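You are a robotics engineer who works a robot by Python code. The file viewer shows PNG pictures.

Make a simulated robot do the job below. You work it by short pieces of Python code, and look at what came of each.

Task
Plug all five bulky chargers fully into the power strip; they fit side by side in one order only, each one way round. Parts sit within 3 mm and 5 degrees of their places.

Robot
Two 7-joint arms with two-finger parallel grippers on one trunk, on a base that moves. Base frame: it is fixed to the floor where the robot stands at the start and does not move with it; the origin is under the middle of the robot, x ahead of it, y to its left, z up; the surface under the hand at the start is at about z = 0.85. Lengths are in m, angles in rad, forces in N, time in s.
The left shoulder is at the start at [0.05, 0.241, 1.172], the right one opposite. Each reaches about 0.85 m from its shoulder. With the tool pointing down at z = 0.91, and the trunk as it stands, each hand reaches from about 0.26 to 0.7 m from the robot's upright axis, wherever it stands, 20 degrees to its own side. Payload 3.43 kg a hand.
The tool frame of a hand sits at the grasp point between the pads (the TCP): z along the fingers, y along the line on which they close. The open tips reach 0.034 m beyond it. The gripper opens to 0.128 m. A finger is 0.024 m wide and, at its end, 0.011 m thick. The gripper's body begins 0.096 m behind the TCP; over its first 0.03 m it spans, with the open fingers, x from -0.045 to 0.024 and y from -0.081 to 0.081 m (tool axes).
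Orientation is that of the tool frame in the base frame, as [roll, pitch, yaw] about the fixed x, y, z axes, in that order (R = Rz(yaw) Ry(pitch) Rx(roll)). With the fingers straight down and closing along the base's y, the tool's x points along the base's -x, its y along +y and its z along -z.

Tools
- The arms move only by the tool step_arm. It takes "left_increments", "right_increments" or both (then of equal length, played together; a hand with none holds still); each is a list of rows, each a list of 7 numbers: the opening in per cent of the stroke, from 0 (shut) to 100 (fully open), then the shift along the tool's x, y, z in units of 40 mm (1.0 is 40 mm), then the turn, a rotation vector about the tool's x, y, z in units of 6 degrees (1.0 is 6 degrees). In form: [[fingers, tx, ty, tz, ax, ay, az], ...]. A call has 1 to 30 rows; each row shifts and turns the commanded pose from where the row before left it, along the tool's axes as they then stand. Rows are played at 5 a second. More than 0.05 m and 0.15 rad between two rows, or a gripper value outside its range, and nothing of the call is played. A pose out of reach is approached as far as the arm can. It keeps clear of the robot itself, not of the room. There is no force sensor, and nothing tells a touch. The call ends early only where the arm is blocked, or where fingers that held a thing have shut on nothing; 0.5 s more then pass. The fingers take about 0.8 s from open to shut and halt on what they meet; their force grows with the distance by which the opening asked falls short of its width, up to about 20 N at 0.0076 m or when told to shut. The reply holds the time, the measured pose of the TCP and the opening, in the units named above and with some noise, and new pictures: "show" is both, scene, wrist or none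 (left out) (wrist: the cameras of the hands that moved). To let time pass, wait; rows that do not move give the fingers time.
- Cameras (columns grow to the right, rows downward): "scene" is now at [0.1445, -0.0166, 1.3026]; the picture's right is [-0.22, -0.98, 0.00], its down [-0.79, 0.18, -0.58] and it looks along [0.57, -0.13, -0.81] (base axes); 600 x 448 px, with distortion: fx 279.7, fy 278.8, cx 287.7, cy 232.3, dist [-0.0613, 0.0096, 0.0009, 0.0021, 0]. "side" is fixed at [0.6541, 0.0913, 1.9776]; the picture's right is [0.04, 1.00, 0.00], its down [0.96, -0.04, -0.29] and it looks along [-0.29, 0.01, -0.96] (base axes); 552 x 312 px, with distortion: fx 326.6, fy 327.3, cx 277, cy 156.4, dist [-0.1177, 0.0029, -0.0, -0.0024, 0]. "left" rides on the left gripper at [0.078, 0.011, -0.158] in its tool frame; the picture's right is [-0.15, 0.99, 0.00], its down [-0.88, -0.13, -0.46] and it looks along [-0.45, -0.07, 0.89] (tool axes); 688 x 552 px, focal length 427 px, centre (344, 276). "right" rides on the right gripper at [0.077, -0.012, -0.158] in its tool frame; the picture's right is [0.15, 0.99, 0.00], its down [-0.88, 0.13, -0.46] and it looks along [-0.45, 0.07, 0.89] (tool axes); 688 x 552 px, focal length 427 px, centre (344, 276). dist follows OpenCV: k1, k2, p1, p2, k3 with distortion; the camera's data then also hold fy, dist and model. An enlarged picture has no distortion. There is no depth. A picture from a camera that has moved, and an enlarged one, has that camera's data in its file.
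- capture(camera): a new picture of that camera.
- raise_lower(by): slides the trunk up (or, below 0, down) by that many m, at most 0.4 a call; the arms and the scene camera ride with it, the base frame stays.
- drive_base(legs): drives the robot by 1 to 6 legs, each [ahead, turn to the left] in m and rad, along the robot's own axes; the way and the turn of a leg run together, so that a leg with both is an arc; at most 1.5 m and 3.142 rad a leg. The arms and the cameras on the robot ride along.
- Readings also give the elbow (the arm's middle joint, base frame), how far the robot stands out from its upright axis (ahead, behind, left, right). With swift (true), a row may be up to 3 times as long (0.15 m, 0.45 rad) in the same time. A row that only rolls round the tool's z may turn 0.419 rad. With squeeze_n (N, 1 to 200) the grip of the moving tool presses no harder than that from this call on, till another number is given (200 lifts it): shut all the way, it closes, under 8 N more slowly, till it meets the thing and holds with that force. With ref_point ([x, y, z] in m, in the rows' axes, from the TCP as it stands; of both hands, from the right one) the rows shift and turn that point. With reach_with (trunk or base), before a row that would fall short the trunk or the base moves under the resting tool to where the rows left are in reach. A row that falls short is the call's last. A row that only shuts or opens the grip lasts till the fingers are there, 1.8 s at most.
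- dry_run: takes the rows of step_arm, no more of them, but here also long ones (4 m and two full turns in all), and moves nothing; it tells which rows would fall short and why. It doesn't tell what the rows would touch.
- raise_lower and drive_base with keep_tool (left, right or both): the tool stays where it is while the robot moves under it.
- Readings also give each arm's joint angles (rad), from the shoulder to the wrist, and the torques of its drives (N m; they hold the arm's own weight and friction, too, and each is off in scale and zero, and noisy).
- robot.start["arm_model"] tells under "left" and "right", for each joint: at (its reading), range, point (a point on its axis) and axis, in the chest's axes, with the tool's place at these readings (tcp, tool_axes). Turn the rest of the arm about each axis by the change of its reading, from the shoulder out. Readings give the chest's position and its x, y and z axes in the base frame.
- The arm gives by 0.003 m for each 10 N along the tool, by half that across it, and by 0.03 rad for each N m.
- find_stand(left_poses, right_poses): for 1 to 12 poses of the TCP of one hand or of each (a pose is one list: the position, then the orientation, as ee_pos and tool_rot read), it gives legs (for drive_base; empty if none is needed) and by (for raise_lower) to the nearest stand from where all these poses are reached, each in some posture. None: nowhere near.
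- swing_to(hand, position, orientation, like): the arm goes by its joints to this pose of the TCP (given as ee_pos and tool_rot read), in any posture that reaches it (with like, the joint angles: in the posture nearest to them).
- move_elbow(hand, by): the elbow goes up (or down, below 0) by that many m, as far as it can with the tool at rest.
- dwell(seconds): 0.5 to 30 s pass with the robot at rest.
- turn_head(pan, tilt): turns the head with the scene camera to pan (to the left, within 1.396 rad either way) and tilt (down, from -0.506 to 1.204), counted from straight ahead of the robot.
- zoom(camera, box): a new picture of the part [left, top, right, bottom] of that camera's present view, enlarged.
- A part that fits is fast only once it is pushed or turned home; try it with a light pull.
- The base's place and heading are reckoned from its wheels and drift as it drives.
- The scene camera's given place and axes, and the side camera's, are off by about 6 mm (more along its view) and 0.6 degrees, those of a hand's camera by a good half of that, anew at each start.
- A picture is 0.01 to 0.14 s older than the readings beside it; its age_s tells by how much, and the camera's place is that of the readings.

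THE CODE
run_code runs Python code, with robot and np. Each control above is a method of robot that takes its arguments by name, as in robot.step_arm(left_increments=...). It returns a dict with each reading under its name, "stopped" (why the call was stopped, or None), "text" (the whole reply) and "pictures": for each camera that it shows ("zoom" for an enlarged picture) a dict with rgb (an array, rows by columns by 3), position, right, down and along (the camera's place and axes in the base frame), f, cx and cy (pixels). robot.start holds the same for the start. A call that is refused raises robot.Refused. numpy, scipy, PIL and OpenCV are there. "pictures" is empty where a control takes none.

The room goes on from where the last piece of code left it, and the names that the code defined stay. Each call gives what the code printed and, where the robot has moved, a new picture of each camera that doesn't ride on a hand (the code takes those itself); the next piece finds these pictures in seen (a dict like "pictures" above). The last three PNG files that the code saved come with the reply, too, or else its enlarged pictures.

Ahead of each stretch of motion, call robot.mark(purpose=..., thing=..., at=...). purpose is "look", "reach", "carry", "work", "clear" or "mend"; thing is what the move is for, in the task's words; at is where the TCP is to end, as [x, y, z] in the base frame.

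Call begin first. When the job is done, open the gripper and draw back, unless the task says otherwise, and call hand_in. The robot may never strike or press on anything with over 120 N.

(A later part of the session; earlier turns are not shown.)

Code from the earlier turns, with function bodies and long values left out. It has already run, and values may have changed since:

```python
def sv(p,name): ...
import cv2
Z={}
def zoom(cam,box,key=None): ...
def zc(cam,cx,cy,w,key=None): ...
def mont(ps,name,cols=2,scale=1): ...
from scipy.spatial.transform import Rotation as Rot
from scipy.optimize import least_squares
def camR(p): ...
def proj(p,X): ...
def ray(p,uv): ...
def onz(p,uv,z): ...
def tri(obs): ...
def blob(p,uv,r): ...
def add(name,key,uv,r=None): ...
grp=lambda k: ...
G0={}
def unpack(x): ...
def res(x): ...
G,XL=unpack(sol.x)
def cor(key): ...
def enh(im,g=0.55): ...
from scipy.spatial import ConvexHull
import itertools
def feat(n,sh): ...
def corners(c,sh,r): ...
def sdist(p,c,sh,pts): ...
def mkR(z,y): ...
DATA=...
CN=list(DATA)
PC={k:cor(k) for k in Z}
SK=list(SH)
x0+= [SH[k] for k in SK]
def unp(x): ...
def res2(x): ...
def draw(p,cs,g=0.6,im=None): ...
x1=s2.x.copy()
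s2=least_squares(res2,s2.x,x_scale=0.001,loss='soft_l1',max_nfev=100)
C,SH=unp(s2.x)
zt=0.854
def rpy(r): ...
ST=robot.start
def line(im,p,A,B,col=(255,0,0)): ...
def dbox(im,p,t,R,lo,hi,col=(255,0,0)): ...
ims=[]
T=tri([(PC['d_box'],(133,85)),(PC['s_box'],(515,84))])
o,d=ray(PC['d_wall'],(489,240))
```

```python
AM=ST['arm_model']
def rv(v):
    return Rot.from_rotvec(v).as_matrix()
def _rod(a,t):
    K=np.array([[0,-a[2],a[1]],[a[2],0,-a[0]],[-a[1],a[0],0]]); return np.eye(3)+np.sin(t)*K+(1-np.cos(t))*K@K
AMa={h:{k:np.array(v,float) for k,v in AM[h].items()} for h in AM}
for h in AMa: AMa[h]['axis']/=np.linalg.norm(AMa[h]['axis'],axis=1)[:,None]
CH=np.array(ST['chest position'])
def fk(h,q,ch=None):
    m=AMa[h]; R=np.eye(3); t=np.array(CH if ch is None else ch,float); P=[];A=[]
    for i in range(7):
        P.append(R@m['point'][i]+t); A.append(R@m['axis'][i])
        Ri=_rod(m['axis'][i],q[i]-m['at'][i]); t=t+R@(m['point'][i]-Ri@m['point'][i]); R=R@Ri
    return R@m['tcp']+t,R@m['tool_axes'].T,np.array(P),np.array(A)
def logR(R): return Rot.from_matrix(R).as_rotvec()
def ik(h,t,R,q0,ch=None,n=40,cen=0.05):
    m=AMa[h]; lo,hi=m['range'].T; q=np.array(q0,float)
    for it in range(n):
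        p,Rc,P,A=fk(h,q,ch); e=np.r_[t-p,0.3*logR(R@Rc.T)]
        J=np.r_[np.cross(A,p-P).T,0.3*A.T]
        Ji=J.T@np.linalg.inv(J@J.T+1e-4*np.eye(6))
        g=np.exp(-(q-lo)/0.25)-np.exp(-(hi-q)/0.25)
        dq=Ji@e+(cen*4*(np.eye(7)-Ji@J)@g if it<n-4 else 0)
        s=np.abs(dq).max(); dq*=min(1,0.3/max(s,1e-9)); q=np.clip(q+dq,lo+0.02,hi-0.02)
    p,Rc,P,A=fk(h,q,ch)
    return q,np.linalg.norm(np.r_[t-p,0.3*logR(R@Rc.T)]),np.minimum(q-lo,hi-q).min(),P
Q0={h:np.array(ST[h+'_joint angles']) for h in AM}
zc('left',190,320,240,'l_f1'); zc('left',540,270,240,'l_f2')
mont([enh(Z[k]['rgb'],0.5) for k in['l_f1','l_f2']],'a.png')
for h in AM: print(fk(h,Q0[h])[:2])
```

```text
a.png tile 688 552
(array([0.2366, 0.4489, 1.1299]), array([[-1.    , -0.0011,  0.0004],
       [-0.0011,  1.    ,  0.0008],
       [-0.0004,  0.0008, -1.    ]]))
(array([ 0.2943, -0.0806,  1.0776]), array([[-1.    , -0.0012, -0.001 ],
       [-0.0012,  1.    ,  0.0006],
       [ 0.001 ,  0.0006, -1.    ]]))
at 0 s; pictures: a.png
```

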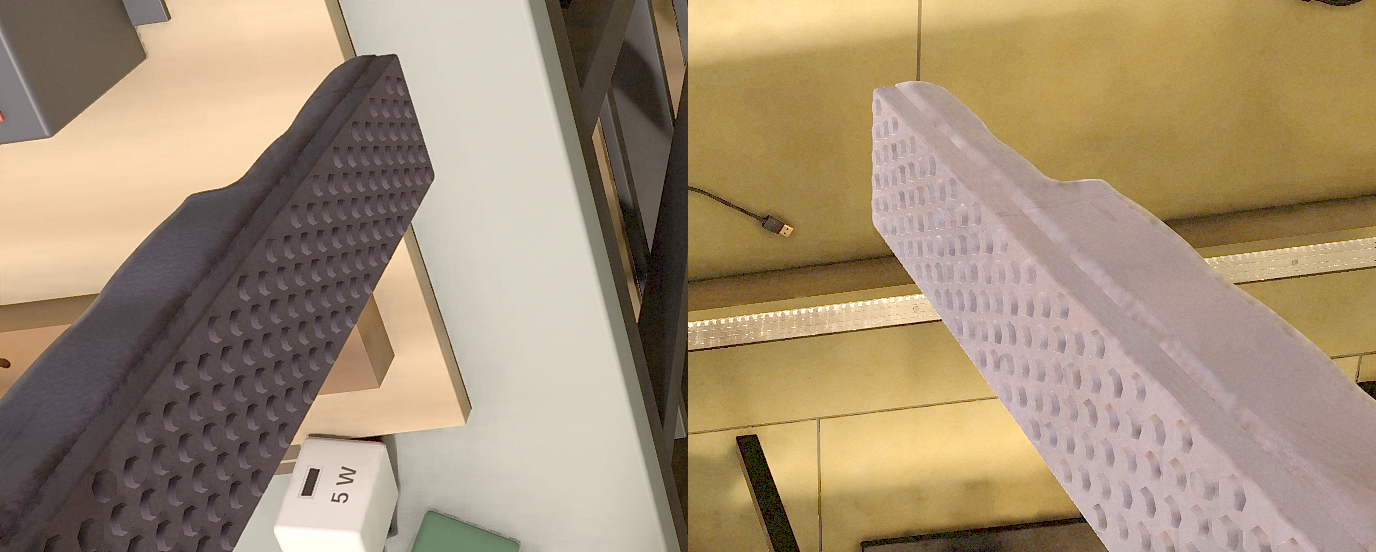

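```python
tL=np.array(ST['left_ee_pos']); RL=rpy(ST['left_tool_rot'])
for k,s,pts in[('l_f1',-1,[(397,55),(435,178),(232,551),(48,551)]),('l_f2',1,[(185,90),(184,224),(411,551),(640,551)])]:
    p=cor(k)
    for q in pts:
        o,d=ray(p,q); o=RL.T@(o-tL); d=RL.T@d; print(k,o+d*(s*0.064-o[1])/d[1])
for q in[(357,57),(290,130),(190,196),(100,290)]:
    o,d=ray(cor('l_f1'),q); o=RL.T@(o-tL); d=RL.T@d; print('side',o+d*(0.011-o[0])/d[0])
def surf(lo,hi,st):
    ax=[np.linspace(l,h,max(2,int(np.ceil(abs(h-l)/st))+1)) for l,h in zip(lo,hi)]
    P=np.array(list(itertools.product(*ax))); m=((P==np.array(lo))|(P==np.array(hi))).any(1); return P[m]
def hand_boxes(h,w):
    s=1 if h=='left' else -1; B={}
    for n,g in(('+',1),('-',-1)):
        f=lambda a,b:sorted([g*(w/2+a),g*(w/2+b)])
        y=f(0,.011); B['tip'+n]=([-.012,y[0],-.005],[.012,y[1],.034])
        y=f(0,.017); B['fin'+n]=([-.0135,y[0],-.12],[.0135,y[1],-.005])
    B['body']=([-.024,-.068,-.14],[.024,.068,-.096]); B['motor']=([-.045,-.022,-.135],[-.024,.022,-.096])
    B['wrist']=([-.038,-.038,-.27],[.038,.038,-.14]); B['cam']=([.05,s*.012-.026,-.21],[.118,s*.012+.026,-.145])
    return B
_hp={}
def hand_pts(h,w):
    k=(h,round(w,4))
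    if k not in _hp: _hp[k]={n:surf(*b,0.003 if n[:3]=='tip' else 0.007) for n,b in hand_boxes(h,w).items()}
    return _hp[k]
I3=np.eye(3); O3=np.zeros(3)
ENV={'table':(O3,I3,[.17,-.9,.80],[.74,.341,.854]),'panel':(O3,I3,[.738,-.9,.80],[.77,.341,1.28]),'board':(O3,I3,[.207,-.207,.85],[.486,.272,.866]),
 'rail':(O3,I3,[.396,-.187,.85],[.444,.252,.889]),'strip':(O3,I3,[.242,-.093,.85],[.299,.16,.903]),'guests':(O3,I3,[.242,.1595,.85],[.30,.2,.937]),'tenA':(O3,I3,[.242,-.135,.85],[.30,-.093,.936]),
 'box':(O3,I3,[.388,-.389,.85],[.502,-.265,1.06]),'knobs':(O3,I3,[.37,-.35,.87],[.39,-.305,1.02])}
def cboxes(n,t=None,R=None):
    c=C[n]; t=c['t'] if t is None else t; R=c['R'] if R is None else R
    return {n:(t,R,[-c['d']/2,-c['a'],.012],[c['d']/2,c['b'],.012+c['h']]),n+'_neck':(t,R,[-.0178,-.007,0],[.0178,.007,.012]),n+'_pins':(t,R,[-.0115,-.002,-.019],[.0115,.002,0])}
def sdbox(P,b):
    t,R,lo,hi=b; L=(P-t)@R; q=np.maximum(np.array(lo)-L,L-np.array(hi)); return np.linalg.norm(np.maximum(q,0),axis=1)+np.minimum(q.max(1),0)
def clear(h,t,R,w,env,top=4):
    out=[]
    for n,P in hand_pts(h,w).items():
        W=P@R.T+t
        for m,b in env.items(): out.append((round(float(sdbox(W,b).min())*1000,1),n,m))
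    return sorted(out)[:top]
def toolR(z,x):
    z=np.array(z,float); z/=np.linalg.norm(z); x=np.array(x,float); x-=z*(x@z); x/=np.linalg.norm(x); return np.c_[x,np.cross(z,x),z]
def grasp(u,camside,tip):   # tool pose in the charger frame; tip = middle of the finger ends
    Rg=toolR(-np.array(u,float),camside); return np.array(tip)-0.034*Rg[:,2],Rg
def comp(t,R,g): return t+R@g[0],R@g[1]
SOCK={i:(XL['S%dn'%i]+XL['S%df'%i])/2 for i in range(5)}
RS=mkR([0,0,1],SOCK[0]-SOCK[4]); SLOT=dict(white=0,orange=1,black=2,blue=3,green=4)
d2r=np.radians
def envof(names,plugged=()):
    e=dict(ENV)
    for n in names: e.update(cboxes(n))
    for n in plugged: e.update(cboxes(n,SOCK[SLOT[n]],RS))
    return e
def multi(h,t,R,ch=None,N=12):
    rng=np.random.default_rng(0); lo,hi=AMa[h]['range'].T; out=[]
    for i in range(N):
        q,e,m,P=ik(h,t,R,Q0[h] if i==0 else rng.uniform(lo,hi),ch,n=70)
        if e<0.002 and not any(np.abs(q-o[0]).max()<0.5 for o in out): out.append((q,round(m,2),P[3]))
    return out
def rep(name,h,t,R,w,env,ch=None):
    print(name,t,'u',-R[:,2],clear(h,t,R,w,env))
    for o in multi(h,t,R,ch): print('    ',np.round(o[0],2),o[1],np.round(o[2],2))
ph=d2r(68); gB=grasp([np.cos(ph),0,np.sin(ph)],[1,0,0],[-0.003,-0.0139,0.034])
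rep('blue pick','left',*comp(C['blue']['t'],C['blue']['R'],gB),0.070,envof(CN))
rep('blue plug','left',*comp(SOCK[3],RS,gB),0.068,envof([]))
th=d2r(25); gW=grasp([0,np.sin(th),np.cos(th)],[0,1,0],[0,-0.009,0.025])
rep('white pick','left',*comp(C['white']['t'],C['white']['R'],gW),0.052,envof(CN))
rep('white plug','left',*comp(SOCK[0],RS,gW),0.036,envof([],['orange']))
th=d2r(35); gG=grasp([0,np.sin(th),np.cos(th)],[0,1,0],[0,-0.014,0.038])
rep('green pick','left',*comp(C['green']['t'],C['green']['R'],gG),0.052,envof(['green']))
rep('green plug','left',*comp(SOCK[4],RS,gG),0.036,envof([],['blue','black']))
```

```text
l_f1 [ 0.0089 -0.064   0.032 ]
l_f1 [-0.0146 -0.064   0.0317]
l_f1 [-0.0142 -0.064  -0.0566]
l_f1 [ 0.0076 -0.064  -0.0779]
l_f2 [0.0128 0.064  0.0211]
l_f2 [-0.0097  0.064   0.0213]
l_f2 [-0.011   0.064  -0.0584]
l_f2 [ 0.0142  0.064  -0.089 ]
side [ 0.011  -0.069   0.0279]
side [ 0.011  -0.0704  0.0012]
side [ 0.011  -0.0775 -0.0165]
side [ 0.011  -0.0784 -0.0386]
blue pick [0.6942 0.3264 0.9135] u [-0.4406  0.5165  0.7342] [(3.0, 'tip+', 'table'), (6.9, 'tip+', 'blue'), (6.9, 'tip-', 'blue'), (14.4, 'tip-', 'panel')]
     [ 1.1   0.59 -0.61  0.72  1.43 -1.26  0.07] 0.69 [0.29 0.4  1.07]
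     [ 1.54  0.03  1.91  0.72 -1.05 -1.4  -0.66] 0.43 [0.36 0.27 1.16]
blue plug [ 0.2806 -0.0275  0.9683] u [ 0.3746 -0.001   0.9272] [(20.5, 'tip+', 'tenA'), (29.3, 'tip+', 'strip'), (29.3, 'tip-', 'strip'), (35.0, 'fin+', 'tenA')]
white pick [0.4954 0.2162 0.903 ] u [-0.7017  0.1741  0.6908] [(4.6, 'tip-', 'green'), (7.8, 'tip+', 'white'), (7.8, 'tip-', 'white'), (7.9, 'fin+', 'white')]
     [ 0.13 -0.15  0.14  2.25  0.14 -1.61  2.77] 0.24 [0.11 0.2  0.87]
     [ 0.49  0.99 -0.74  2.25  0.52 -1.16 -2.34] 0.26 [0.15 0.49 1.02]
     [ 0.3   0.82 -0.47  2.25 -2.65  1.27  0.59] 0.21 [0.13 0.46 0.97]
     [ 1.21  1.15 -1.57  2.25 -2.64  0.97  1.18] 0.22 [0.19 0.52 1.12]
white plug [0.2713 0.1486 0.9587] u [0.0012 0.4226 0.9063] [(7.0, 'tip-', 'guests'), (7.1, 'tip+', 'guests'), (12.3, 'tip+', 'orange'), (12.3, 'tip-', 'orange')]
green pick [0.5494 0.221  0.8854] u [-0.4935 -0.6563  0.5707] [(1.0, 'tip-', 'table'), (3.0, 'tip+', 'table'), (8.4, 'tip+', 'green'), (8.4, 'tip-', 'green')]
     [ 0.4  -0.14 -0.42  1.63  2.23  1.71  1.11] 0.26 [0.19 0.19 0.9 ]
     [ 0.43 -0.09 -0.47  1.63 -0.85 -1.75 -1.99] 0.26 [0.19 0.2  0.9 ]
green plug [ 0.2708 -0.0604  0.9687] u [0.0016 0.5736 0.8192] [(0.8, 'tip+', 'blue'), (0.8, 'tip-', 'blue'), (9.8, 'fin+', 'blue'), (9.8, 'fin-', 'blue')]
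     [ 1.29  0.47 -1.36  2.34  1.29 -1.21  0.26] 0.18 [0.33 0.36 1.1 ]
     [ 1.62  0.49 -1.65  2.34 -1.78  0.92 -2.8 ] 0.18 [0.33 0.37 1.18]
at 0 s; pictures: none, as the robot has not moved
```

```python
def best(h,t,R,ch,N=10):
    o=multi(h,t,R,ch,N); o=[x for x in o if x[2][2]>0.93]
    return sorted(o,key=lambda x:-x[1])[:2]
ph=d2r(70); gB=grasp([np.cos(ph),0,np.sin(ph)],[1,0,0],[-0.003,-0.0139,0.034])
PO={'blue plug':comp(SOCK[3],RS,gB),'white pick':comp(C['white']['t'],C['white']['R'],gW),'white plug':comp(SOCK[0],RS,gW),'green pick':comp(C['green']['t'],C['green']['R'],gG),'green plug':comp(SOCK[4],RS,gG),
 'or plug':comp(SOCK[1],RS,grasp([0,0,1],[0,1,0],[0,0,0.02]))}
for dx,dz in[(0,0.05),(-0.1,0),(-0.1,0.05),(-0.15,0.03)]:
    print(dx,dz)
    for n,(t,R) in PO.items():
        for o in best('left',t,R,CH+[dx,0,dz]) or [None]:
            print('  ',n,*([np.round(o[0],2),o[1],np.round(o[2],2)] if o else ['none']))
mont([enh(zoom('side',[20,0,330,175])['rgb'],0.5)],'a.png',cols=1,scale=2)
print(robot.find_stand(left_poses=[list(t)+list(Rot.from_matrix(R).as_euler('xyz')) for t,R in PO.values()])['text'])
```

```text
0 0.05
   blue plug none
   white pick [ 0.39  0.96 -0.78  2.17  0.39 -1.04 -2.33] 0.34 [0.14 0.49 1.05]
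   white pick [ 0.12  0.67 -0.38  2.17 -2.76  1.18  0.45] 0.1 [0.1  0.43 0.98]
   white plug none
   green pick [ 0.36 -0.1  -0.45  1.54  2.27  1.63  1.24] 0.3 [0.18 0.2  0.94]
   green pick [ 0.41 -0.02 -0.55  1.54 -0.77 -1.7  -1.83] 0.3 [0.19 0.22 0.94]
   green plug [ 1.1   0.48 -1.39  2.31  1.12 -1.21  0.19] 0.2 [0.31 0.37 1.1 ]
   green plug [ 1.65  0.45 -1.88  2.31 -1.95  0.74 -2.71] 0.2 [0.34 0.36 1.24]
   or plug [ 1.67  0.54 -1.78  2.36  1.52 -1.4   0.25] 0.15 [0.33 0.38 1.24]
   or plug [ 1.71  0.53 -1.82  2.36 -1.61  1.36 -2.89] 0.11 [0.33 0.38 1.26]
-0.1 0
   blue plug none
   white pick [ 0.86  0.88 -1.01  1.87  0.66 -1.02 -2.42] 0.58 [0.12 0.47 1.04]
   white pick [ 0.65  0.75 -0.7   1.87 -2.54  1.14  0.53] 0.32 [0.1  0.44 0.99]
   white plug [ 1.17  1.03 -1.1   2.17  1.67 -1.4  -0.49] 0.35 [0.11 0.5  1.11]
   white plug [-0.84  2.26  0.7   2.17  2.14 -0.76 -0.74] 0.3 [0.11 0.47 1.3 ]
   green pick [ 0.76 -0.07 -0.53  1.14 -0.63 -1.63 -1.81] 0.33 [0.18 0.21 0.96]
   green pick [ 0.72 -0.15 -0.39  1.14  2.36  1.57  1.26] 0.25 [0.17 0.19 0.95]
   green plug [ 1.25  0.46 -1.26  2.01  1.43 -1.23 -0.1 ] 0.5 [0.22 0.36 1.09]
   green plug [ 2.43  0.01 -2.55  2.01 -2.53 -0.3  -1.73] 0.02 [0.17 0.23 1.4 ]
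   or plug none
-0.1 0.05
   blue plug none
   white pick [ 0.79  0.85 -1.05  1.8   0.56 -0.92 -2.4 ] 0.61 [0.11 0.46 1.08]
   white pick [ 0.32 -0.14  0.17  1.8   0.13 -1.35  2.73] 0.26 [0.06 0.2  0.94]
   white plug [ 1.01  1.02 -1.09  2.15  1.55 -1.34 -0.54] 0.36 [0.1  0.5  1.14]
   white plug [-0.9   2.35  0.57  2.15 -1.03  0.58  2.36] 0.21 [0.14 0.45 1.35]
   green pick [ 0.8   0.02 -0.78  1.02 -0.42 -1.59 -1.6 ] 0.41 [0.18 0.23 1.02]
   green pick [ 0.69 -0.14 -0.42  1.02  2.37  1.48  1.37] 0.26 [0.16 0.19 1.  ]
   green plug [ 1.1   0.46 -1.27  1.99  1.31 -1.2  -0.16] 0.52 [0.21 0.36 1.1 ]
   or plug [ 1.63  0.55 -1.74  2.03  1.56 -1.43 -0.09] 0.48 [0.22 0.39 1.24]
-0.15 0.03
   blue plug none
   white pick [ 1.47  0.81 -1.87  1.61  0.73 -0.63 -2.07] 0.7 [0.13 0.45 1.17]
   white pick [ 1.    0.79 -1.19  1.61  0.7  -0.86 -2.45] 0.56 [0.1  0.45 1.08]
   white plug [ 1.14  0.93 -1.14  1.96  1.62 -1.38 -0.62] 0.55 [0.08 0.48 1.13]
   white plug [-0.94  2.4   0.65  1.96 -0.86  0.69  2.21] 0.17 [0.1  0.44 1.33]
   green pick [ 0.94 -0.15 -0.51  0.67 -0.63 -1.4  -1.67] 0.25 [0.16 0.18 1.04]
   green pick [ 0.92 -0.2  -0.35  0.67  2.36  1.36  1.43] 0.2 [0.15 0.17 1.03]
   green plug [ 1.18  0.43 -1.24  1.81  1.43 -1.22 -0.29] 0.7 [0.17 0.35 1.1 ]
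   or plug none
a.png tile 1104 630
legs: []
by: -0.1
at 0 s; pictures: scene, side, a.png
```

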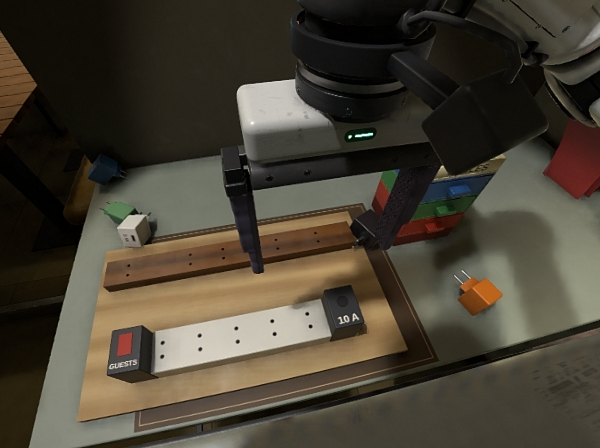

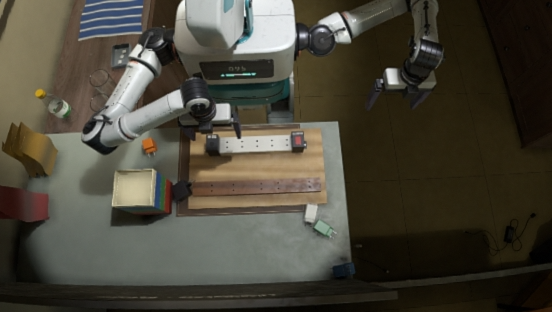

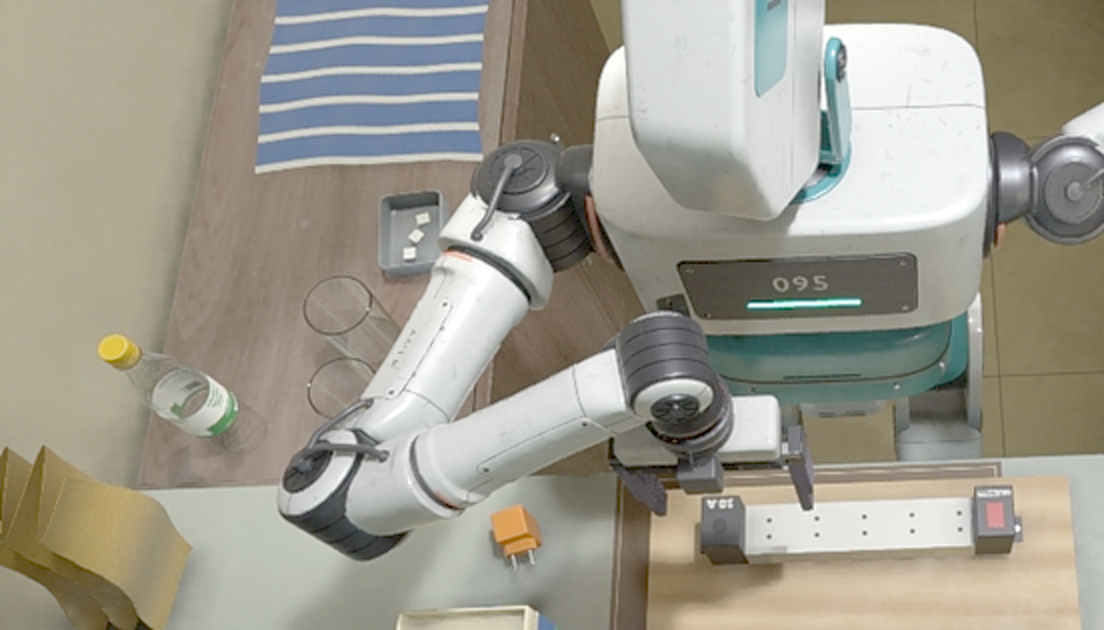

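```python
ZC={}
for h in AM:
    p,R,P,A=fk(h,np.zeros(7),O3); ZC[h]=(p,R,P,A); print(h,p,R,P,A,sep='\n')
```

```text
left
[ 0.05    0.2412 -0.846 ]
[[-1.     -0.0003 -0.    ]
 [-0.0003  1.      0.0001]
 [ 0.      0.0001 -1.    ]]
[[ 0.05    0.1767  0.    ]
 [ 0.05    0.2411  0.    ]
 [ 0.05    0.2411 -0.093 ]
 [ 0.07    0.2411 -0.31  ]
 [ 0.05    0.2411 -0.4061]
 [ 0.05    0.2412 -0.61  ]
 [ 0.05    0.2412 -0.665 ]]
[[ 0.     -1.      0.    ]
 [ 1.      0.      0.    ]
 [-0.     -0.0001  1.    ]
 [ 0.0001 -1.     -0.0001]
 [-0.     -0.0001  1.    ]
 [ 0.0002 -1.     -0.0001]
 [ 0.     -0.0001  1.    ]]
right
[ 0.0501 -0.2411 -0.846 ]
[[-1.      0.      0.0001]
 [ 0.      1.      0.0001]
 [-0.0001  0.0001 -1.    ]]
[[ 0.05   -0.1768  0.    ]
 [ 0.05   -0.2412  0.    ]
 [ 0.0501 -0.2412 -0.0929]
 [ 0.0701 -0.2411 -0.31  ]
 [ 0.05   -0.2411 -0.4059]
 [ 0.0501 -0.2411 -0.61  ]
 [ 0.0501 -0.2411 -0.665 ]]
[[ 0.     -1.      0.    ]
 [-1.      0.     -0.0001]
 [ 0.0001  0.0001 -1.    ]
 [-0.0001 -1.     -0.0001]
 [ 0.0001  0.0002 -1.    ]
 [ 0.     -1.     -0.0001]
 [ 0.0001  0.0001 -1.    ]]
at 0 s; pictures: none, as the robot has not moved
```

```python
import warnings; warnings.filterwarnings('ignore')
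_q4=np.linspace(0.14,2.9,2000); _W=np.array([np.array([.02,0,-.31])+_rod([0,-1,0],a)@np.array([-.02,0,-.3]) for a in _q4]); _D=np.linalg.norm(_W,axis=1)
def allik(h,t,R,ch=None,N=120):
    ch=CH if ch is None else ch; s=1 if h=='left' else -1
    S=ch+[.05,s*.2412,0]; w=t-0.236*R[:,2]-S; d=np.linalg.norm(w)
    if d>_D[0]: return np.zeros((0,7)),np.zeros(0),np.zeros((0,3))
    q4=np.interp(-d,-_D,_q4); R4=_rod([0,-1,0],q4); w0=np.array([.02,0,-.31])+R4@np.array([-.02,0,-.3])
    R0=Rot.align_vectors([w/d],[w0/np.linalg.norm(w0)])[0]
    Rs=Rot.from_rotvec(np.outer(np.linspace(-np.pi,np.pi,N,endpoint=False),w/d))*R0
    e=Rs.as_euler('YXZ'); el=Rs.apply([.02,0,-.31])+S
    Rw=(Rs*Rot.from_matrix(R4)).inv()*Rot.from_matrix(R@np.diag([-1,1,-1.])); f=Rw.as_euler('ZYZ')
    wr=lambda a:(a+np.pi)%(2*np.pi)-np.pi
    Q=[]
    for E in(e,np.c_[e[:,0]+np.pi,np.pi-e[:,1],e[:,2]+np.pi]):
        for F in(f,np.c_[f[:,0]+np.pi,-f[:,1],f[:,2]+np.pi]):
            Q.append(wr(np.c_[-E[:,0],s*E[:,1],s*E[:,2],np.full(N,q4),s*F[:,0],-F[:,1],s*F[:,2]]))
    Q=np.vstack(Q); lo,hi=AMa[h]['range'].T; m=np.minimum(Q-lo,hi-Q).min(1)
    return Q,m,np.tile(el,(4,1))
def bestq(h,t,R,ch=None,sg=None,ez=0.98):
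    Q,m,el=allik(h,t,R,ch); k=(el[:,2]>ez)&(Q[:,1]<1.6)
    if sg: k&=(Q[:,5]*sg>0)
    if not k.any(): return None,-9,None
    i=np.argmax(np.where(k,m,-9)); return np.round(Q[i],2),round(float(m[i]),2),np.round(el[i],2)
for dx,dz in[(0,0),(0,-0.1),(-0.1,0),(-0.1,0.05),(-0.15,0.03)]:
    print(dx,dz)
    for n,(t,R) in PO.items(): print('  ',n,*bestq('left',t,R,CH+[dx,0,dz],-1),'|',*bestq('left',t,R,CH+[dx,0,dz],1))
q=bestq('left',*PO['blue plug'])[0]; print(fk('left',q)[:2],PO['blue plug'])
```

```text
0 0
   blue plug [ 1.77  0.16 -1.71  1.8   2.09 -1.42 -1.58] 0.56 [0.35 0.27 1.23] | [ 1.77  0.16 -1.71  1.8  -1.05  1.42  1.56] 0.56 [0.35 0.27 1.23]
   white pick [ 0.35  0.88 -0.55  2.25  0.5  -1.23 -2.48] 0.26 [0.14 0.47 0.98] | [ 0.7   1.08 -0.99  2.25 -2.62  1.09  0.94] 0.24 [0.16 0.51 1.06]
   white plug [ 0.47  0.8  -0.32  2.53  1.51 -1.86 -0.3 ] -0.02 [0.17 0.46 0.98] | [ 0.47  0.8  -0.32  2.53 -1.63  1.86  2.84] -0.02 [0.17 0.46 0.98]
   green pick [ 1.69  0.23 -2.23  1.63  0.98 -1.65 -0.64] 0.34 [0.35 0.3  1.2 ] | [ 1.69  0.23 -2.23  1.63 -2.16  1.65  2.5 ] 0.34 [0.35 0.3  1.2 ]
   green plug [ 0.86  0.3  -0.99  2.34  1.14 -1.62  0.11] 0.18 [0.29 0.32 0.98] | [ 1.55  0.49 -1.59  2.34 -1.79  0.97 -2.81] 0.18 [0.33 0.37 1.17]
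   or plug [ 1.33  0.51 -1.27  2.37  1.55 -1.85  0.25] 0.15 [0.32 0.38 1.11] | [ 2.65  0.08 -2.43  2.37 -0.74  0.56  2.85] 0.13 [0.21 0.25 1.44]
0 -0.1
   blue plug [ 2.01  0.16 -1.65  1.73  2.35 -1.52 -1.63] 0.49 [0.33 0.27 1.2 ] | [ 2.13  0.15 -1.77  1.73 -0.68  1.44  1.42] 0.55 [0.31 0.27 1.23]
   white pick [ 0.93  1.09 -0.87  2.32  0.83 -1.3  -2.27] 0.19 [0.18 0.51 0.99] | [ 0.93  1.09 -0.87  2.32 -2.31  1.3   0.87] 0.19 [0.18 0.51 0.99]
   white plug [ 1.04  0.92 -0.49  2.45  1.93 -1.78 -0.09] 0.06 [0.23 0.48 0.99] | [ 1.41  1.15 -0.93  2.45 -1.12  1.5   2.93] 0.06 [0.19 0.52 1.06]
   green pick [ 1.97  0.25 -2.23  1.74  1.18 -1.65 -0.72] 0.34 [0.34 0.3  1.18] | [ 1.97  0.25 -2.23  1.74 -1.97  1.65  2.42] 0.34 [0.34 0.3  1.18]
   green plug [ 1.23  0.26 -0.91  2.28  1.47 -1.63  0.3 ] 0.23 [0.34 0.3  0.98] | [ 2.62  0.31 -2.17  2.28 -0.44  0.36  2.68] 0.23 [0.21 0.32 1.33]
   or plug [ 1.77  0.53 -1.29  2.27  1.96 -1.74  0.23] 0.24 [0.32 0.38 1.13] | [ 2.74  0.36 -2.21  2.27 -0.64  1.01  2.81] 0.19 [0.18 0.34 1.34]
-0.1 0
   blue plug [ 1.8   0.09 -1.81  1.41  2.16 -1.51 -1.91] 0.49 [0.25 0.25 1.24] | [ 1.8   0.09 -1.81  1.41 -0.98  1.51  1.23] 0.49 [0.25 0.25 1.24]
   white pick [ 0.97  0.91 -1.15  1.87  0.67 -0.98 -2.35] 0.64 [0.12 0.48 1.06] | [ 1.31  0.96 -1.59  1.87 -2.45  0.84  1.  ] 0.41 [0.14 0.48 1.12]
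   white plug [ 0.84  0.88 -0.69  2.17  1.55 -1.65 -0.48] 0.35 [0.12 0.47 1.04] | [ 1.06  1.   -0.98  2.17 -1.5   1.46  2.65] 0.35 [0.11 0.49 1.09]
   green pick [ 1.53  0.16 -2.05  1.14  0.85 -1.54 -0.99] 0.47 [0.26 0.27 1.15] | [ 1.53  0.16 -2.05  1.14 -2.3   1.54  2.15] 0.47 [0.26 0.27 1.15]
   green plug [ 1.01  0.36 -1.    2.01  1.29 -1.48 -0.16] 0.5 [0.21 0.33 1.02] | [ 2.17  0.29 -2.26  2.01 -0.83  0.36  2.68] 0.31 [0.21 0.31 1.33]
   or plug [ 1.7   0.56 -1.64  2.04  1.67 -1.52 -0.1 ] 0.48 [0.22 0.39 1.21] | [ 2.35  0.28 -2.36  2.04 -0.97  0.89  2.8 ] 0.2 [0.18 0.31 1.37]
-0.1 0.05
   blue plug [ 1.63  0.1  -1.76  1.41  2.   -1.51 -1.89] 0.5 [0.26 0.25 1.24] | [ 1.63  0.1  -1.76  1.41 -1.14  1.51  1.25] 0.5 [0.26 0.25 1.24]
   white pick [ 0.93  0.9  -1.24  1.8   0.57 -0.86 -2.28] 0.71 [0.12 0.47 1.1 ] | [ 0.99  0.91 -1.32  1.8  -2.57  0.84  0.91] 0.29 [0.13 0.47 1.11]
   white plug [ 0.65  0.83 -0.64  2.15  1.4  -1.63 -0.57] 0.36 [0.09 0.46 1.06] | [ 0.65  0.83 -0.64  2.15 -1.74  1.63  2.57] 0.36 [0.09 0.46 1.06]
   green pick [ 1.39  0.13 -2.01  1.02  0.74 -1.49 -0.99] 0.51 [0.25 0.26 1.16] | [ 1.42  0.12 -2.06  1.02 -2.36  1.47  2.17] 0.5 [0.26 0.26 1.16]
   green plug [ 0.85  0.35 -0.98  1.99  1.17 -1.46 -0.25] 0.52 [0.18 0.33 1.03] | [ 2.07  0.24 -2.32  1.99 -0.98  0.25  2.75] 0.24 [0.22 0.3  1.36]
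   or plug [ 1.53  0.56 -1.62  2.03  1.5  -1.52 -0.09] 0.48 [0.22 0.39 1.21] | [ 2.24  0.22 -2.42  2.03 -1.09  0.78  2.88] 0.12 [0.2 0.3 1.4]
-0.15 0.03
   blue plug [ 1.7   0.02 -1.82  1.16  2.1  -1.56 -2.07] 0.42 [0.21 0.23 1.24] | [ 1.7   0.02 -1.82  1.16 -1.04  1.56  1.07] 0.42 [0.21 0.23 1.24]
   white pick [ 1.38  0.82 -1.74  1.61  0.74 -0.68 -2.15] 0.83 [0.12 0.45 1.16] | [ 1.38  0.82 -1.74  1.61 -2.41  0.68  1.  ] 0.46 [0.12 0.45 1.16]
   white plug [ 1.07  0.91 -1.05  1.96  1.59 -1.43 -0.62] 0.55 [0.08 0.48 1.11] | [ 1.8   0.95 -1.94  1.96 -1.24  0.99  2.44] 0.55 [0.09 0.48 1.24]
   green pick [ 1.24  0.03 -1.58  0.67  0.4  -1.44 -1.3 ] 0.43 [0.19 0.23 1.1 ] | [ 1.36  0.01 -1.93  0.67 -2.41  1.37  1.95] 0.41 [0.2  0.22 1.13]
   green plug [ 1.1   0.39 -1.14  1.81  1.37 -1.3  -0.31] 0.7 [0.17 0.34 1.08] | [ 1.95  0.33 -2.15  1.81 -0.96  0.5   2.62] 0.38 [0.18 0.33 1.3 ]
   or plug [ 1.8   0.48 -1.87  1.85  1.72 -1.33 -0.26] 0.67 [0.18 0.37 1.26] | [ 2.15  0.3  -2.3   1.85 -1.09  0.97  2.75] 0.25 [0.16 0.32 1.35]
(array([ 0.2808, -0.0269,  0.9677]), array([[ 0.9407,  0.    , -0.3394],
       [ 0.0007, -1.    ,  0.0018],
       [-0.3394, -0.002 , -0.9407]])) (array([ 0.2795, -0.0275,  0.9688]), array([[ 0.9397, -0.0027, -0.342 ],
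       [-0.0026, -1.    ,  0.0009],
       [-0.342 ,  0.    , -0.9397]]))
at 0 s; pictures: none, as the robot has not moved
```

```python
CH2=CH+[-0.11,0,0]
for ps in(15,20,25,30):
    p=d2r(ps); g=grasp([np.cos(p),0,-np.sin(p)],[0,0,-1],[-0.010,-0.0083,0.038]); t,R=comp(C['black']['t'],C['black']['R'],g)
    print(ps,t,-R[:,2],clear('right',t,R,0.070,envof([]),6),bestq('right',t,R,CH,1))
p=d2r(22); gK=grasp([np.cos(p),0,-np.sin(p)],[0,0,-1],[-0.008,-0.0083,0.037])
th=d2r(10); gK2=grasp([0,np.sin(th),np.cos(th)],[0,1,0],[0,-0.005,0.026])
def hsearch(gr,gl,qr,ql,Rr,Rl,seed=0,N=2500):
    rng=np.random.default_rng(seed)
    def cost(t,R):
        c=0; info=[]
        for h,g,qs,sg,Rq in(('right',gr,qr,1,Rr),('left',gl,ql,-1,Rl)):
            tt,RR=comp(t,R,g); Q,m,el=allik(h,tt,RR,CH2,36)
            k=(el[:,2]>1.05)&(Q[:,1]<1.4)&(Q[:,5]*sg>0.25)&(m>0.1)
            if not k.any(): return 99,None
            cc=sum(np.linalg.norm(Q-q,axis=1) for q in qs)*0.5+6*np.maximum(0.55-m,0)
            i=np.argmin(np.where(k,cc,99)); c+=cc[i]+sum(np.linalg.norm(logR(RR@r.T)) for r in Rq)+8*max(0,RR[2,2]+0.1); info.append((np.round(Q[i],2),round(m[i],2),np.round(el[i],2),-RR[:,2],RR[:,0]))
        return c,info
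    S=[]
    for R in Rot.random(N,random_state=seed).as_matrix():
        if (R@gr[1])[1,2]<0 or (R@gl[1])[1,2]>0.1 or (R@gr[1])[2,2]>0.3 or (R@gl[1])[2,2]>0.1: continue
        t=np.array([0.33,-0.03,1.07]); S.append((cost(t,R)[0],t,R))
    S.sort(key=lambda s:s[0]); out=[]
    for c,t,R in S[:3]:
        for i in range(250):
            t2=np.clip(t+rng.normal(0,0.012,3),[.26,-.1,1.04],[.40,.08,1.10]); R2=rv(rng.normal(0,0.08,3))@R; c2=cost(t2,R2)[0]
            if c2<c: c,t,R=c2,t2,R2
        out.append((c,t,R)); print(round(c,2),t,'\n',R.T); [print('   ',*i) for i in (cost(t,R)[1] or [])]
    return out
tk,Rk=comp(C['black']['t'],C['black']['R'],gK); qk=bestq('right',tk,Rk,CH2,1,1.1)[0]
tp,Rp=comp(SOCK[2],RS,gK2); qp=bestq('left',tp,Rp,CH2,-1,1.1)[0]; qb=bestq('left',*PO['blue plug'],CH2,-1)[0]
print(qk,qp,qb)
HK=hsearch(gK,gK2,[qk,qk],[qb,qp],[Rk,Rk],[PO['blue plug'][1],Rp])
```

```text
15 [ 0.4197 -0.2251  0.9035] [-0.1269 -0.0087  0.9919] [(-11.4, 'motor', 'box'), (-6.3, 'wrist', 'box'), (2.1, 'body', 'box'), (7.2, 'tip+', 'board'), (7.5, 'fin-', 'box'), (8.3, 'tip-', 'box')] (array([ 1.9 ,  0.91, -2.08,  2.09, -1.63,  1.2 , -0.89]), 0.43, array([ 0.25, -0.48,  1.23]))
20 [ 0.4184 -0.2225  0.9032] [-0.1661  0.0688  0.9837] [(-0.8, 'motor', 'box'), (5.4, 'wrist', 'box'), (6.2, 'tip+', 'board'), (8.5, 'tip-', 'box'), (8.7, 'tip-', 'table'), (10.1, 'tip+', 'rail')] (array([ 1.97,  0.82, -2.17,  2.12, -1.68,  1.19, -0.77]), 0.39, array([ 0.26, -0.46,  1.25]))
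25 [ 0.4171 -0.2199  0.9027] [-0.2041  0.1458  0.968 ] [(5.2, 'tip+', 'board'), (7.7, 'tip-', 'table'), (8.5, 'tip+', 'rail'), (8.6, 'tip-', 'box'), (9.6, 'motor', 'box'), (14.6, 'fin-', 'box')] (array([ 1.97,  0.76, -2.18,  2.15, -1.75,  1.24, -0.66]), 0.37, array([ 0.27, -0.44,  1.25]))
30 [ 0.4159 -0.2173  0.9019] [-0.2405  0.2216  0.945 ] [(4.2, 'tip+', 'board'), (6.6, 'tip+', 'rail'), (6.7, 'tip-', 'table'), (8.8, 'tip-', 'box'), (16.2, 'tip+', 'table'), (17.6, 'fin+', 'rail')] (array([ 1.96,  0.68, -2.19,  2.16, -1.8 ,  1.3 , -0.55]), 0.35, array([ 0.29, -0.42,  1.26]))
[ 1.7   0.7  -1.87  1.68 -1.7   1.33 -1.04] [ 1.59  0.52 -1.51  1.98  1.63 -1.45 -0.11] [ 1.79  0.08 -1.81  1.36  2.16 -1.53 -1.94]
11.83 [ 0.3528 -0.0712  1.0461] 
 [[ 0.2776 -0.8429  0.4609]
 [ 0.9606  0.2377 -0.1439]
 [ 0.0117  0.4827  0.8757]]
    [ 1.65  0.83 -1.91  1.46  0.08  1.2   1.46] 0.66 [ 0.16 -0.46  1.18] [ 0.253  -0.9624  0.0993] [-0.1149 -0.1318 -0.9846]
    [ 1.81  0.34 -1.53  1.36  2.2  -1.35 -1.88] 0.65 [0.23 0.32 1.24] [0.1784 0.5166 0.8374] [ 0.944   0.1502 -0.2938]
11.81 [ 0.2601 -0.0476  1.0466] 
 [[ 0.2948 -0.8374  0.4602]
 [ 0.9484  0.1977 -0.2477]
 [ 0.1165  0.5095  0.8525]]
    [ 1.71  1.02 -1.96  1.91  0.06  0.91  1.55] 0.6 [ 0.12 -0.5   1.19] [ 0.2297 -0.9673  0.1074] [-0.2184 -0.1587 -0.9629]
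    [ 1.7   0.52 -1.38  1.71  2.2  -1.36 -1.69] 0.65 [0.22 0.38 1.21] [0.2794 0.5361 0.7966] [ 0.9138  0.1062 -0.392 ]
11.81 [ 0.3196 -0.0639  1.0732] 
 [[ 0.147  -0.875   0.4613]
 [ 0.9872  0.1006 -0.1237]
 [ 0.0619  0.4736  0.8786]]
    [ 1.79  1.01 -1.99  1.8   0.13  0.92  1.45] 0.58 [ 0.12 -0.49  1.2 ] [ 0.1131 -0.9887  0.0986] [-0.1124 -0.1113 -0.9874]
    [ 1.86  0.35 -1.51  1.4   2.27 -1.43 -1.95] 0.58 [0.23 0.33 1.26] [0.2323 0.4838 0.8438] [ 0.9615  0.0169 -0.2744]
at 0 s; pictures: none, as the robot has not moved
```

```python
from scipy.spatial.transform import RotationSpline
from scipy.interpolate import CubicSpline, PchipInterpolator
CMD={h:(np.array(ST[h+'_ee_pos']),rpy(ST[h+'_tool_rot'])) for h in AM}; OPEN={h:100. for h in AM}; LAST=ST
pc=lambda w:float(np.clip(w/0.128*100,0,100))
def dense(h,wps,v,w,start=None):
    P=[start or CMD[h]]+list(wps); T=np.array([p[0] for p in P]); Rr=Rot.from_matrix([p[1] for p in P])
    seg=np.maximum(np.maximum(np.linalg.norm(np.diff(T,axis=0),axis=1)/v,(Rr[1:]*Rr[:-1].inv()).magnitude()/w),1e-3); s=np.r_[0,np.cumsum(seg)]
    ft=PchipInterpolator(s,T); fr=RotationSpline(s,Rr); ss=np.linspace(0,s[-1],400); Td=ft(ss); Rd=fr(ss)
    L=np.r_[0,np.cumsum(np.maximum(np.linalg.norm(np.diff(Td,axis=0),axis=1)/v,(Rd[1:]*Rd[:-1].inv()).magnitude()/w)+1e-9)]
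    return L[-1],lambda f:(ft(np.interp(f*L[-1],L,ss)),fr(np.interp(f*L[-1],L,ss)).as_matrix())
def plan(v=0.04,w=0.135,nmin=1,start={},**kw):
    hs=[h for h in('left','right') if h in kw]; D={h:dense(h,kw[h],v,w,start.get(h)) for h in hs}
    need=max(d[0] for d in D.values()); n=nmin
    while True:
        sp=np.minimum(1,np.minimum(np.arange(1,n+1),np.arange(n,0,-1))/2.5)
        if sp.sum()>=need: break
        n+=1
    f=np.cumsum(sp)/sp.sum(); out={}
    for h in hs:
        T,Rm=D[h][1](f); o=kw.get(h[0]+'o',OPEN[h]); t0,R0=start.get(h) or CMD[h]; rows=[]
        for t,R in zip(T,Rm):
            rows.append([float(o)]+[float(x) for x in R0.T@(t-t0)/0.04]+[float(x) for x in logR(R0.T@R)/d2r(6)]); t0,R0=t,R
        out[h]=dict(rows=rows,T=T,R=Rm,o=o)
    return out
def dry(pl):
    r=robot.dry_run(**{h+'_increments':p['rows'] for h,p in pl.items()}); print(len(list(pl.values())[0]['rows']),'rows:',r['text']); return r
def meas(h,r=None):
    r=r or LAST; return np.array(r[h+'_ee_pos']),rpy(r[h+'_tool_rot'])
def status(hs=('left','right')):
    r=LAST
    for h in hs:
        t,R=meas(h); print(h,t,'err mm',np.round((t-CMD[h][0])*1000,1),'mrad',np.round(logR(R@CMD[h][1].T)*1000,1),'w',r[h+'_gripper_width'],'\n  q',r[h+'_joint angles'],'tau',r[h+'_joint torques'],'el',r[h+'_elbow'])
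    print('t',r['clock'],'stopped',r['stopped'],'chest',r['chest position'])
def run(pl,**kw):
    global LAST
    r=robot.step_arm(**{h+'_increments':p['rows'] for h,p in pl.items()},**kw); LAST=r
    for h,p in pl.items(): CMD[h]=(p['T'][-1],p['R'][-1]); OPEN[h]=p['o']
    status(list(pl))
    if r['stopped']: print(r['text'])
    return r
def pclear(pl,env,ws):
    for h,p in pl.items():
        o=sorted((clear(h,t,R,ws[h],env,1)[0]+(i,)) for i,(t,R) in enumerate(zip(p['T'],p['R']))); print(h,o[:3])
def back(P,d): return P[0]-d*P[1][:,2],P[1]
def up(P,d): return P[0]+np.array([0,0,d] if np.isscalar(d) else d),P[1]
p=d2r(30); gK=grasp([np.cos(p),0,-np.sin(p)],[0,0,-1],[-0.006,-0.0083,0.039])
PB=comp(C['blue']['t'],C['blue']['R'],gB); PK=comp(C['black']['t'],C['black']['R'],gK)
pl=plan(left=[back(PB,0.075)],right=[back(PK,0.075)],lo=pc(0.072),ro=pc(0.072))
dry(pl); pclear(pl,envof(CN),dict(left=.072,right=.072))
```

```text
14 rows: every row is in reach
left [(44.8, 'tip-', 'panel', 13), (58.9, 'tip-', 'panel', 12), (81.0, 'tip-', 'blue', 11)]
right [(28.8, 'tip-', 'box', 13), (32.8, 'tip-', 'box', 12), (40.7, 'tip-', 'box', 11)]
at 0 s; pictures: scene, side
```

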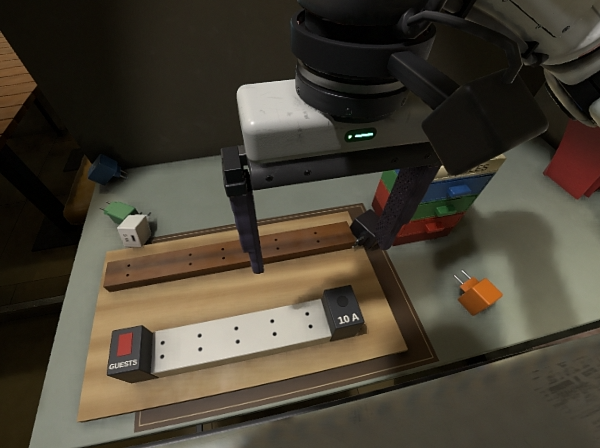

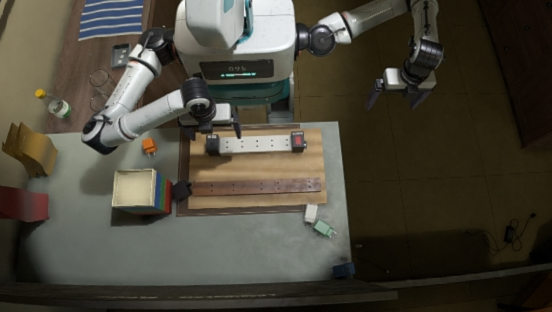

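```python
r=dry(plan(v=0.07,w=0.3,left=[back(PB,0.075),PB,up(PB,[-0.03,0,0.08]),up(PO['blue plug'],[0.1,0.2,0.08])]))
robot.mark(purpose='reach',thing='blue charger (left hand) and black charger (right hand)',at=[float(x) for x in PB[0]])
r=run(pl,show='wrist')
mont([draw(r['pictures']['left'],[C['blue']]),draw(r['pictures']['right'],[C['black']])],'a.png')
```

```text
21 rows: left hand would fall short: row 8, 9, 10, 17, 18, 19, 20, 21 (row 8: joint 1, 5 at its end (1 is at the shoulder); short by 0.057 m and 0.035 rad; another posture of the arm reaches the last pose; with reach_with the robot looks for a place from which the rows are in reach)
left [0.6637 0.3653 0.9724] err mm [-0.9 -1.   2.8] mrad [ 4.3 -4.1 -1.4] w 0.0715 
  q [1.121, 0.677, -0.471, 0.834, 1.375, -1.47, 0.113] tau [13.97, 4.19, 3.67, 5.1, 0.6, 0.47, 0.05] el [0.2801, 0.4298, 1.08]
right [ 0.3979 -0.2023  0.9769] err mm [-0.4  0.2  0.5] mrad [-1.3 -5.6  1.6] w 0.0715 
  q [1.681, 0.782, -1.587, 2.225, -1.751, 1.761, -0.62] tau [8.54, -0.29, 6.58, -0.67, -0.3, 0.19, 0.11] el [0.281, -0.4456, 1.1961]
t 3.8 stopped None chest [0.0005, -0.0011, 1.1711]
a.png tile 688 552
at 4 s; pictures: scene, side, a.png
```

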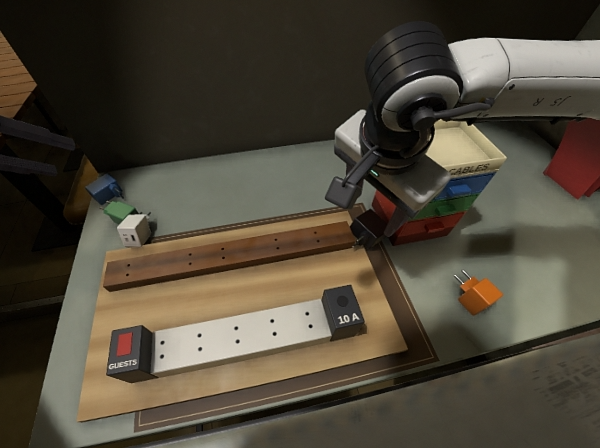

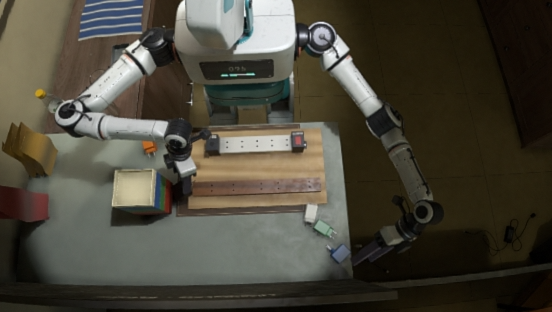

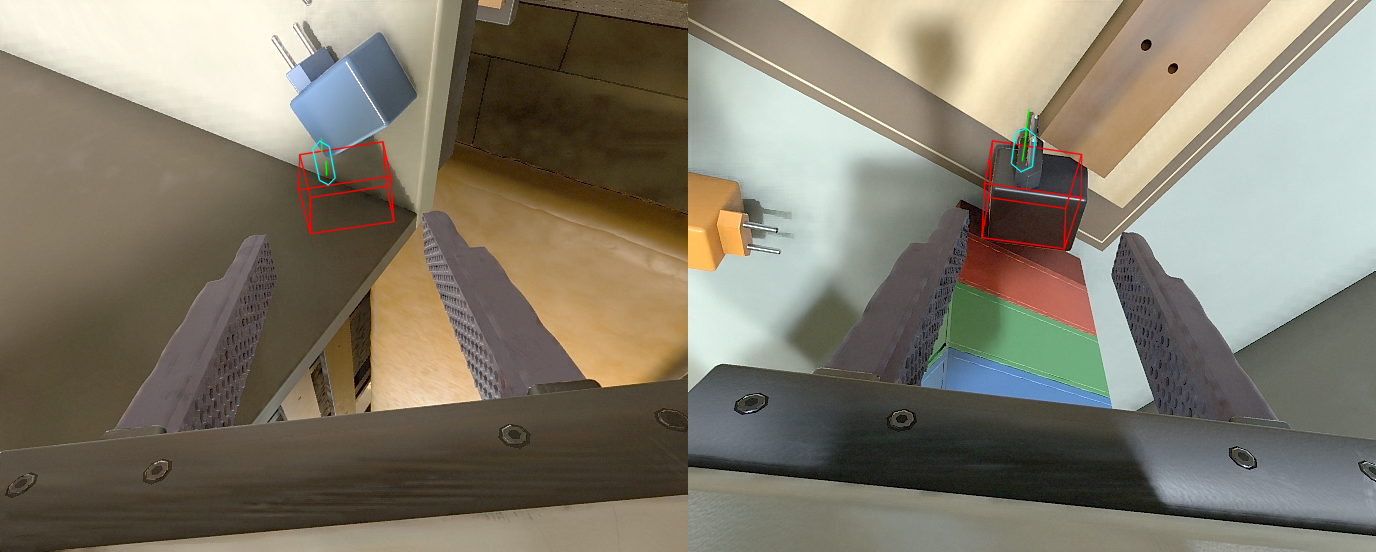

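```python
ZR={}
def zk(cam,cx,cy,w,key):
    asp={'scene':448/600,'side':312/552,'left':552/688,'right':552/688}[cam]; W={'scene':600,'side':552}.get(cam,688); H=W*asp
    w=min(w,W); cx=np.clip(cx,w/2,W-w/2); cy=np.clip(cy,w*asp/2,H-w*asp/2)
    r=robot.zoom(camera=cam,box=[float(b) for b in(cx-w/2,max(0,cy-w*asp/2),cx+w/2,min(H,cy+w*asp/2))]); Z[key]=r['pictures']['zoom']; ZR[key]={k:v for k,v in r.items() if k!='pictures'}; Z[key]['cam']=cam; return Z[key]
R1=r
Z['l1_full']=r['pictures']['left']; Z['r1_full']=r['pictures']['right']
zk('left',345,90,200,'l1_bl'); zk('scene',108,192,60,'s1_bl'); zk('side',338,252,56,'d_bl1'); zk('right',345,185,200,'r1_bk')
zk('right',470,60,140,'r1_h'); zk('right',70,225,140,'r1_or'); zk('scene',126,224,72,'s1_wg'); zk('side',320,222,72,'d_wg1'); zk('side',183,190,60,'d_bk1')
print(ZR['l1_bl']); print(Z['s1_bl']['position'],Z['s1_bl']['along'],Z['s_bl']['position'],Z['s_bl']['along'])
print(Z['l1_bl']['position'],Z['l1_full']['position'],Z['l1_bl']['along'],Z['l1_full']['along'])
mont([enh(Z[k]['rgb'],0.6) for k in['l1_bl','s1_bl','d_bl1','r1_bk']],'a.png')
def corx(key,g):
    p=dict(Z[key]); p['position']=p['position']+G[g][0]-G0[g][0]; p['right'],p['down'],p['along']=(G[g][1]@G0[g][1].T@camR(p)).T; return p
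mont([draw(corx('s1_wg','s'),[C['white'],C['green']]),draw(corx('d_wg1','d'),[C['white'],C['green']]),draw(Z['r1_or'],[C['orange']]),Z['r1_h']],'b.png')
```

```text
{'stopped': None, 'text': '3.44 times; it has an f, cx and cy of its own', '3.44 times; it has an f, cx and cy of its own': ''}
[ 0.1445 -0.0166  1.3018] [ 0.5708 -0.1271 -0.8112] [ 0.1445 -0.0166  1.3026] [ 0.5708 -0.1271 -0.8112]
[0.5259 0.4347 1.0621] [0.5259 0.4347 1.0621] [ 0.7813 -0.3826 -0.4931] [ 0.7813 -0.3826 -0.4931]
a.png tile 688 552
b.png tile 688 552
at 4 s; pictures: a.png, b.png
```

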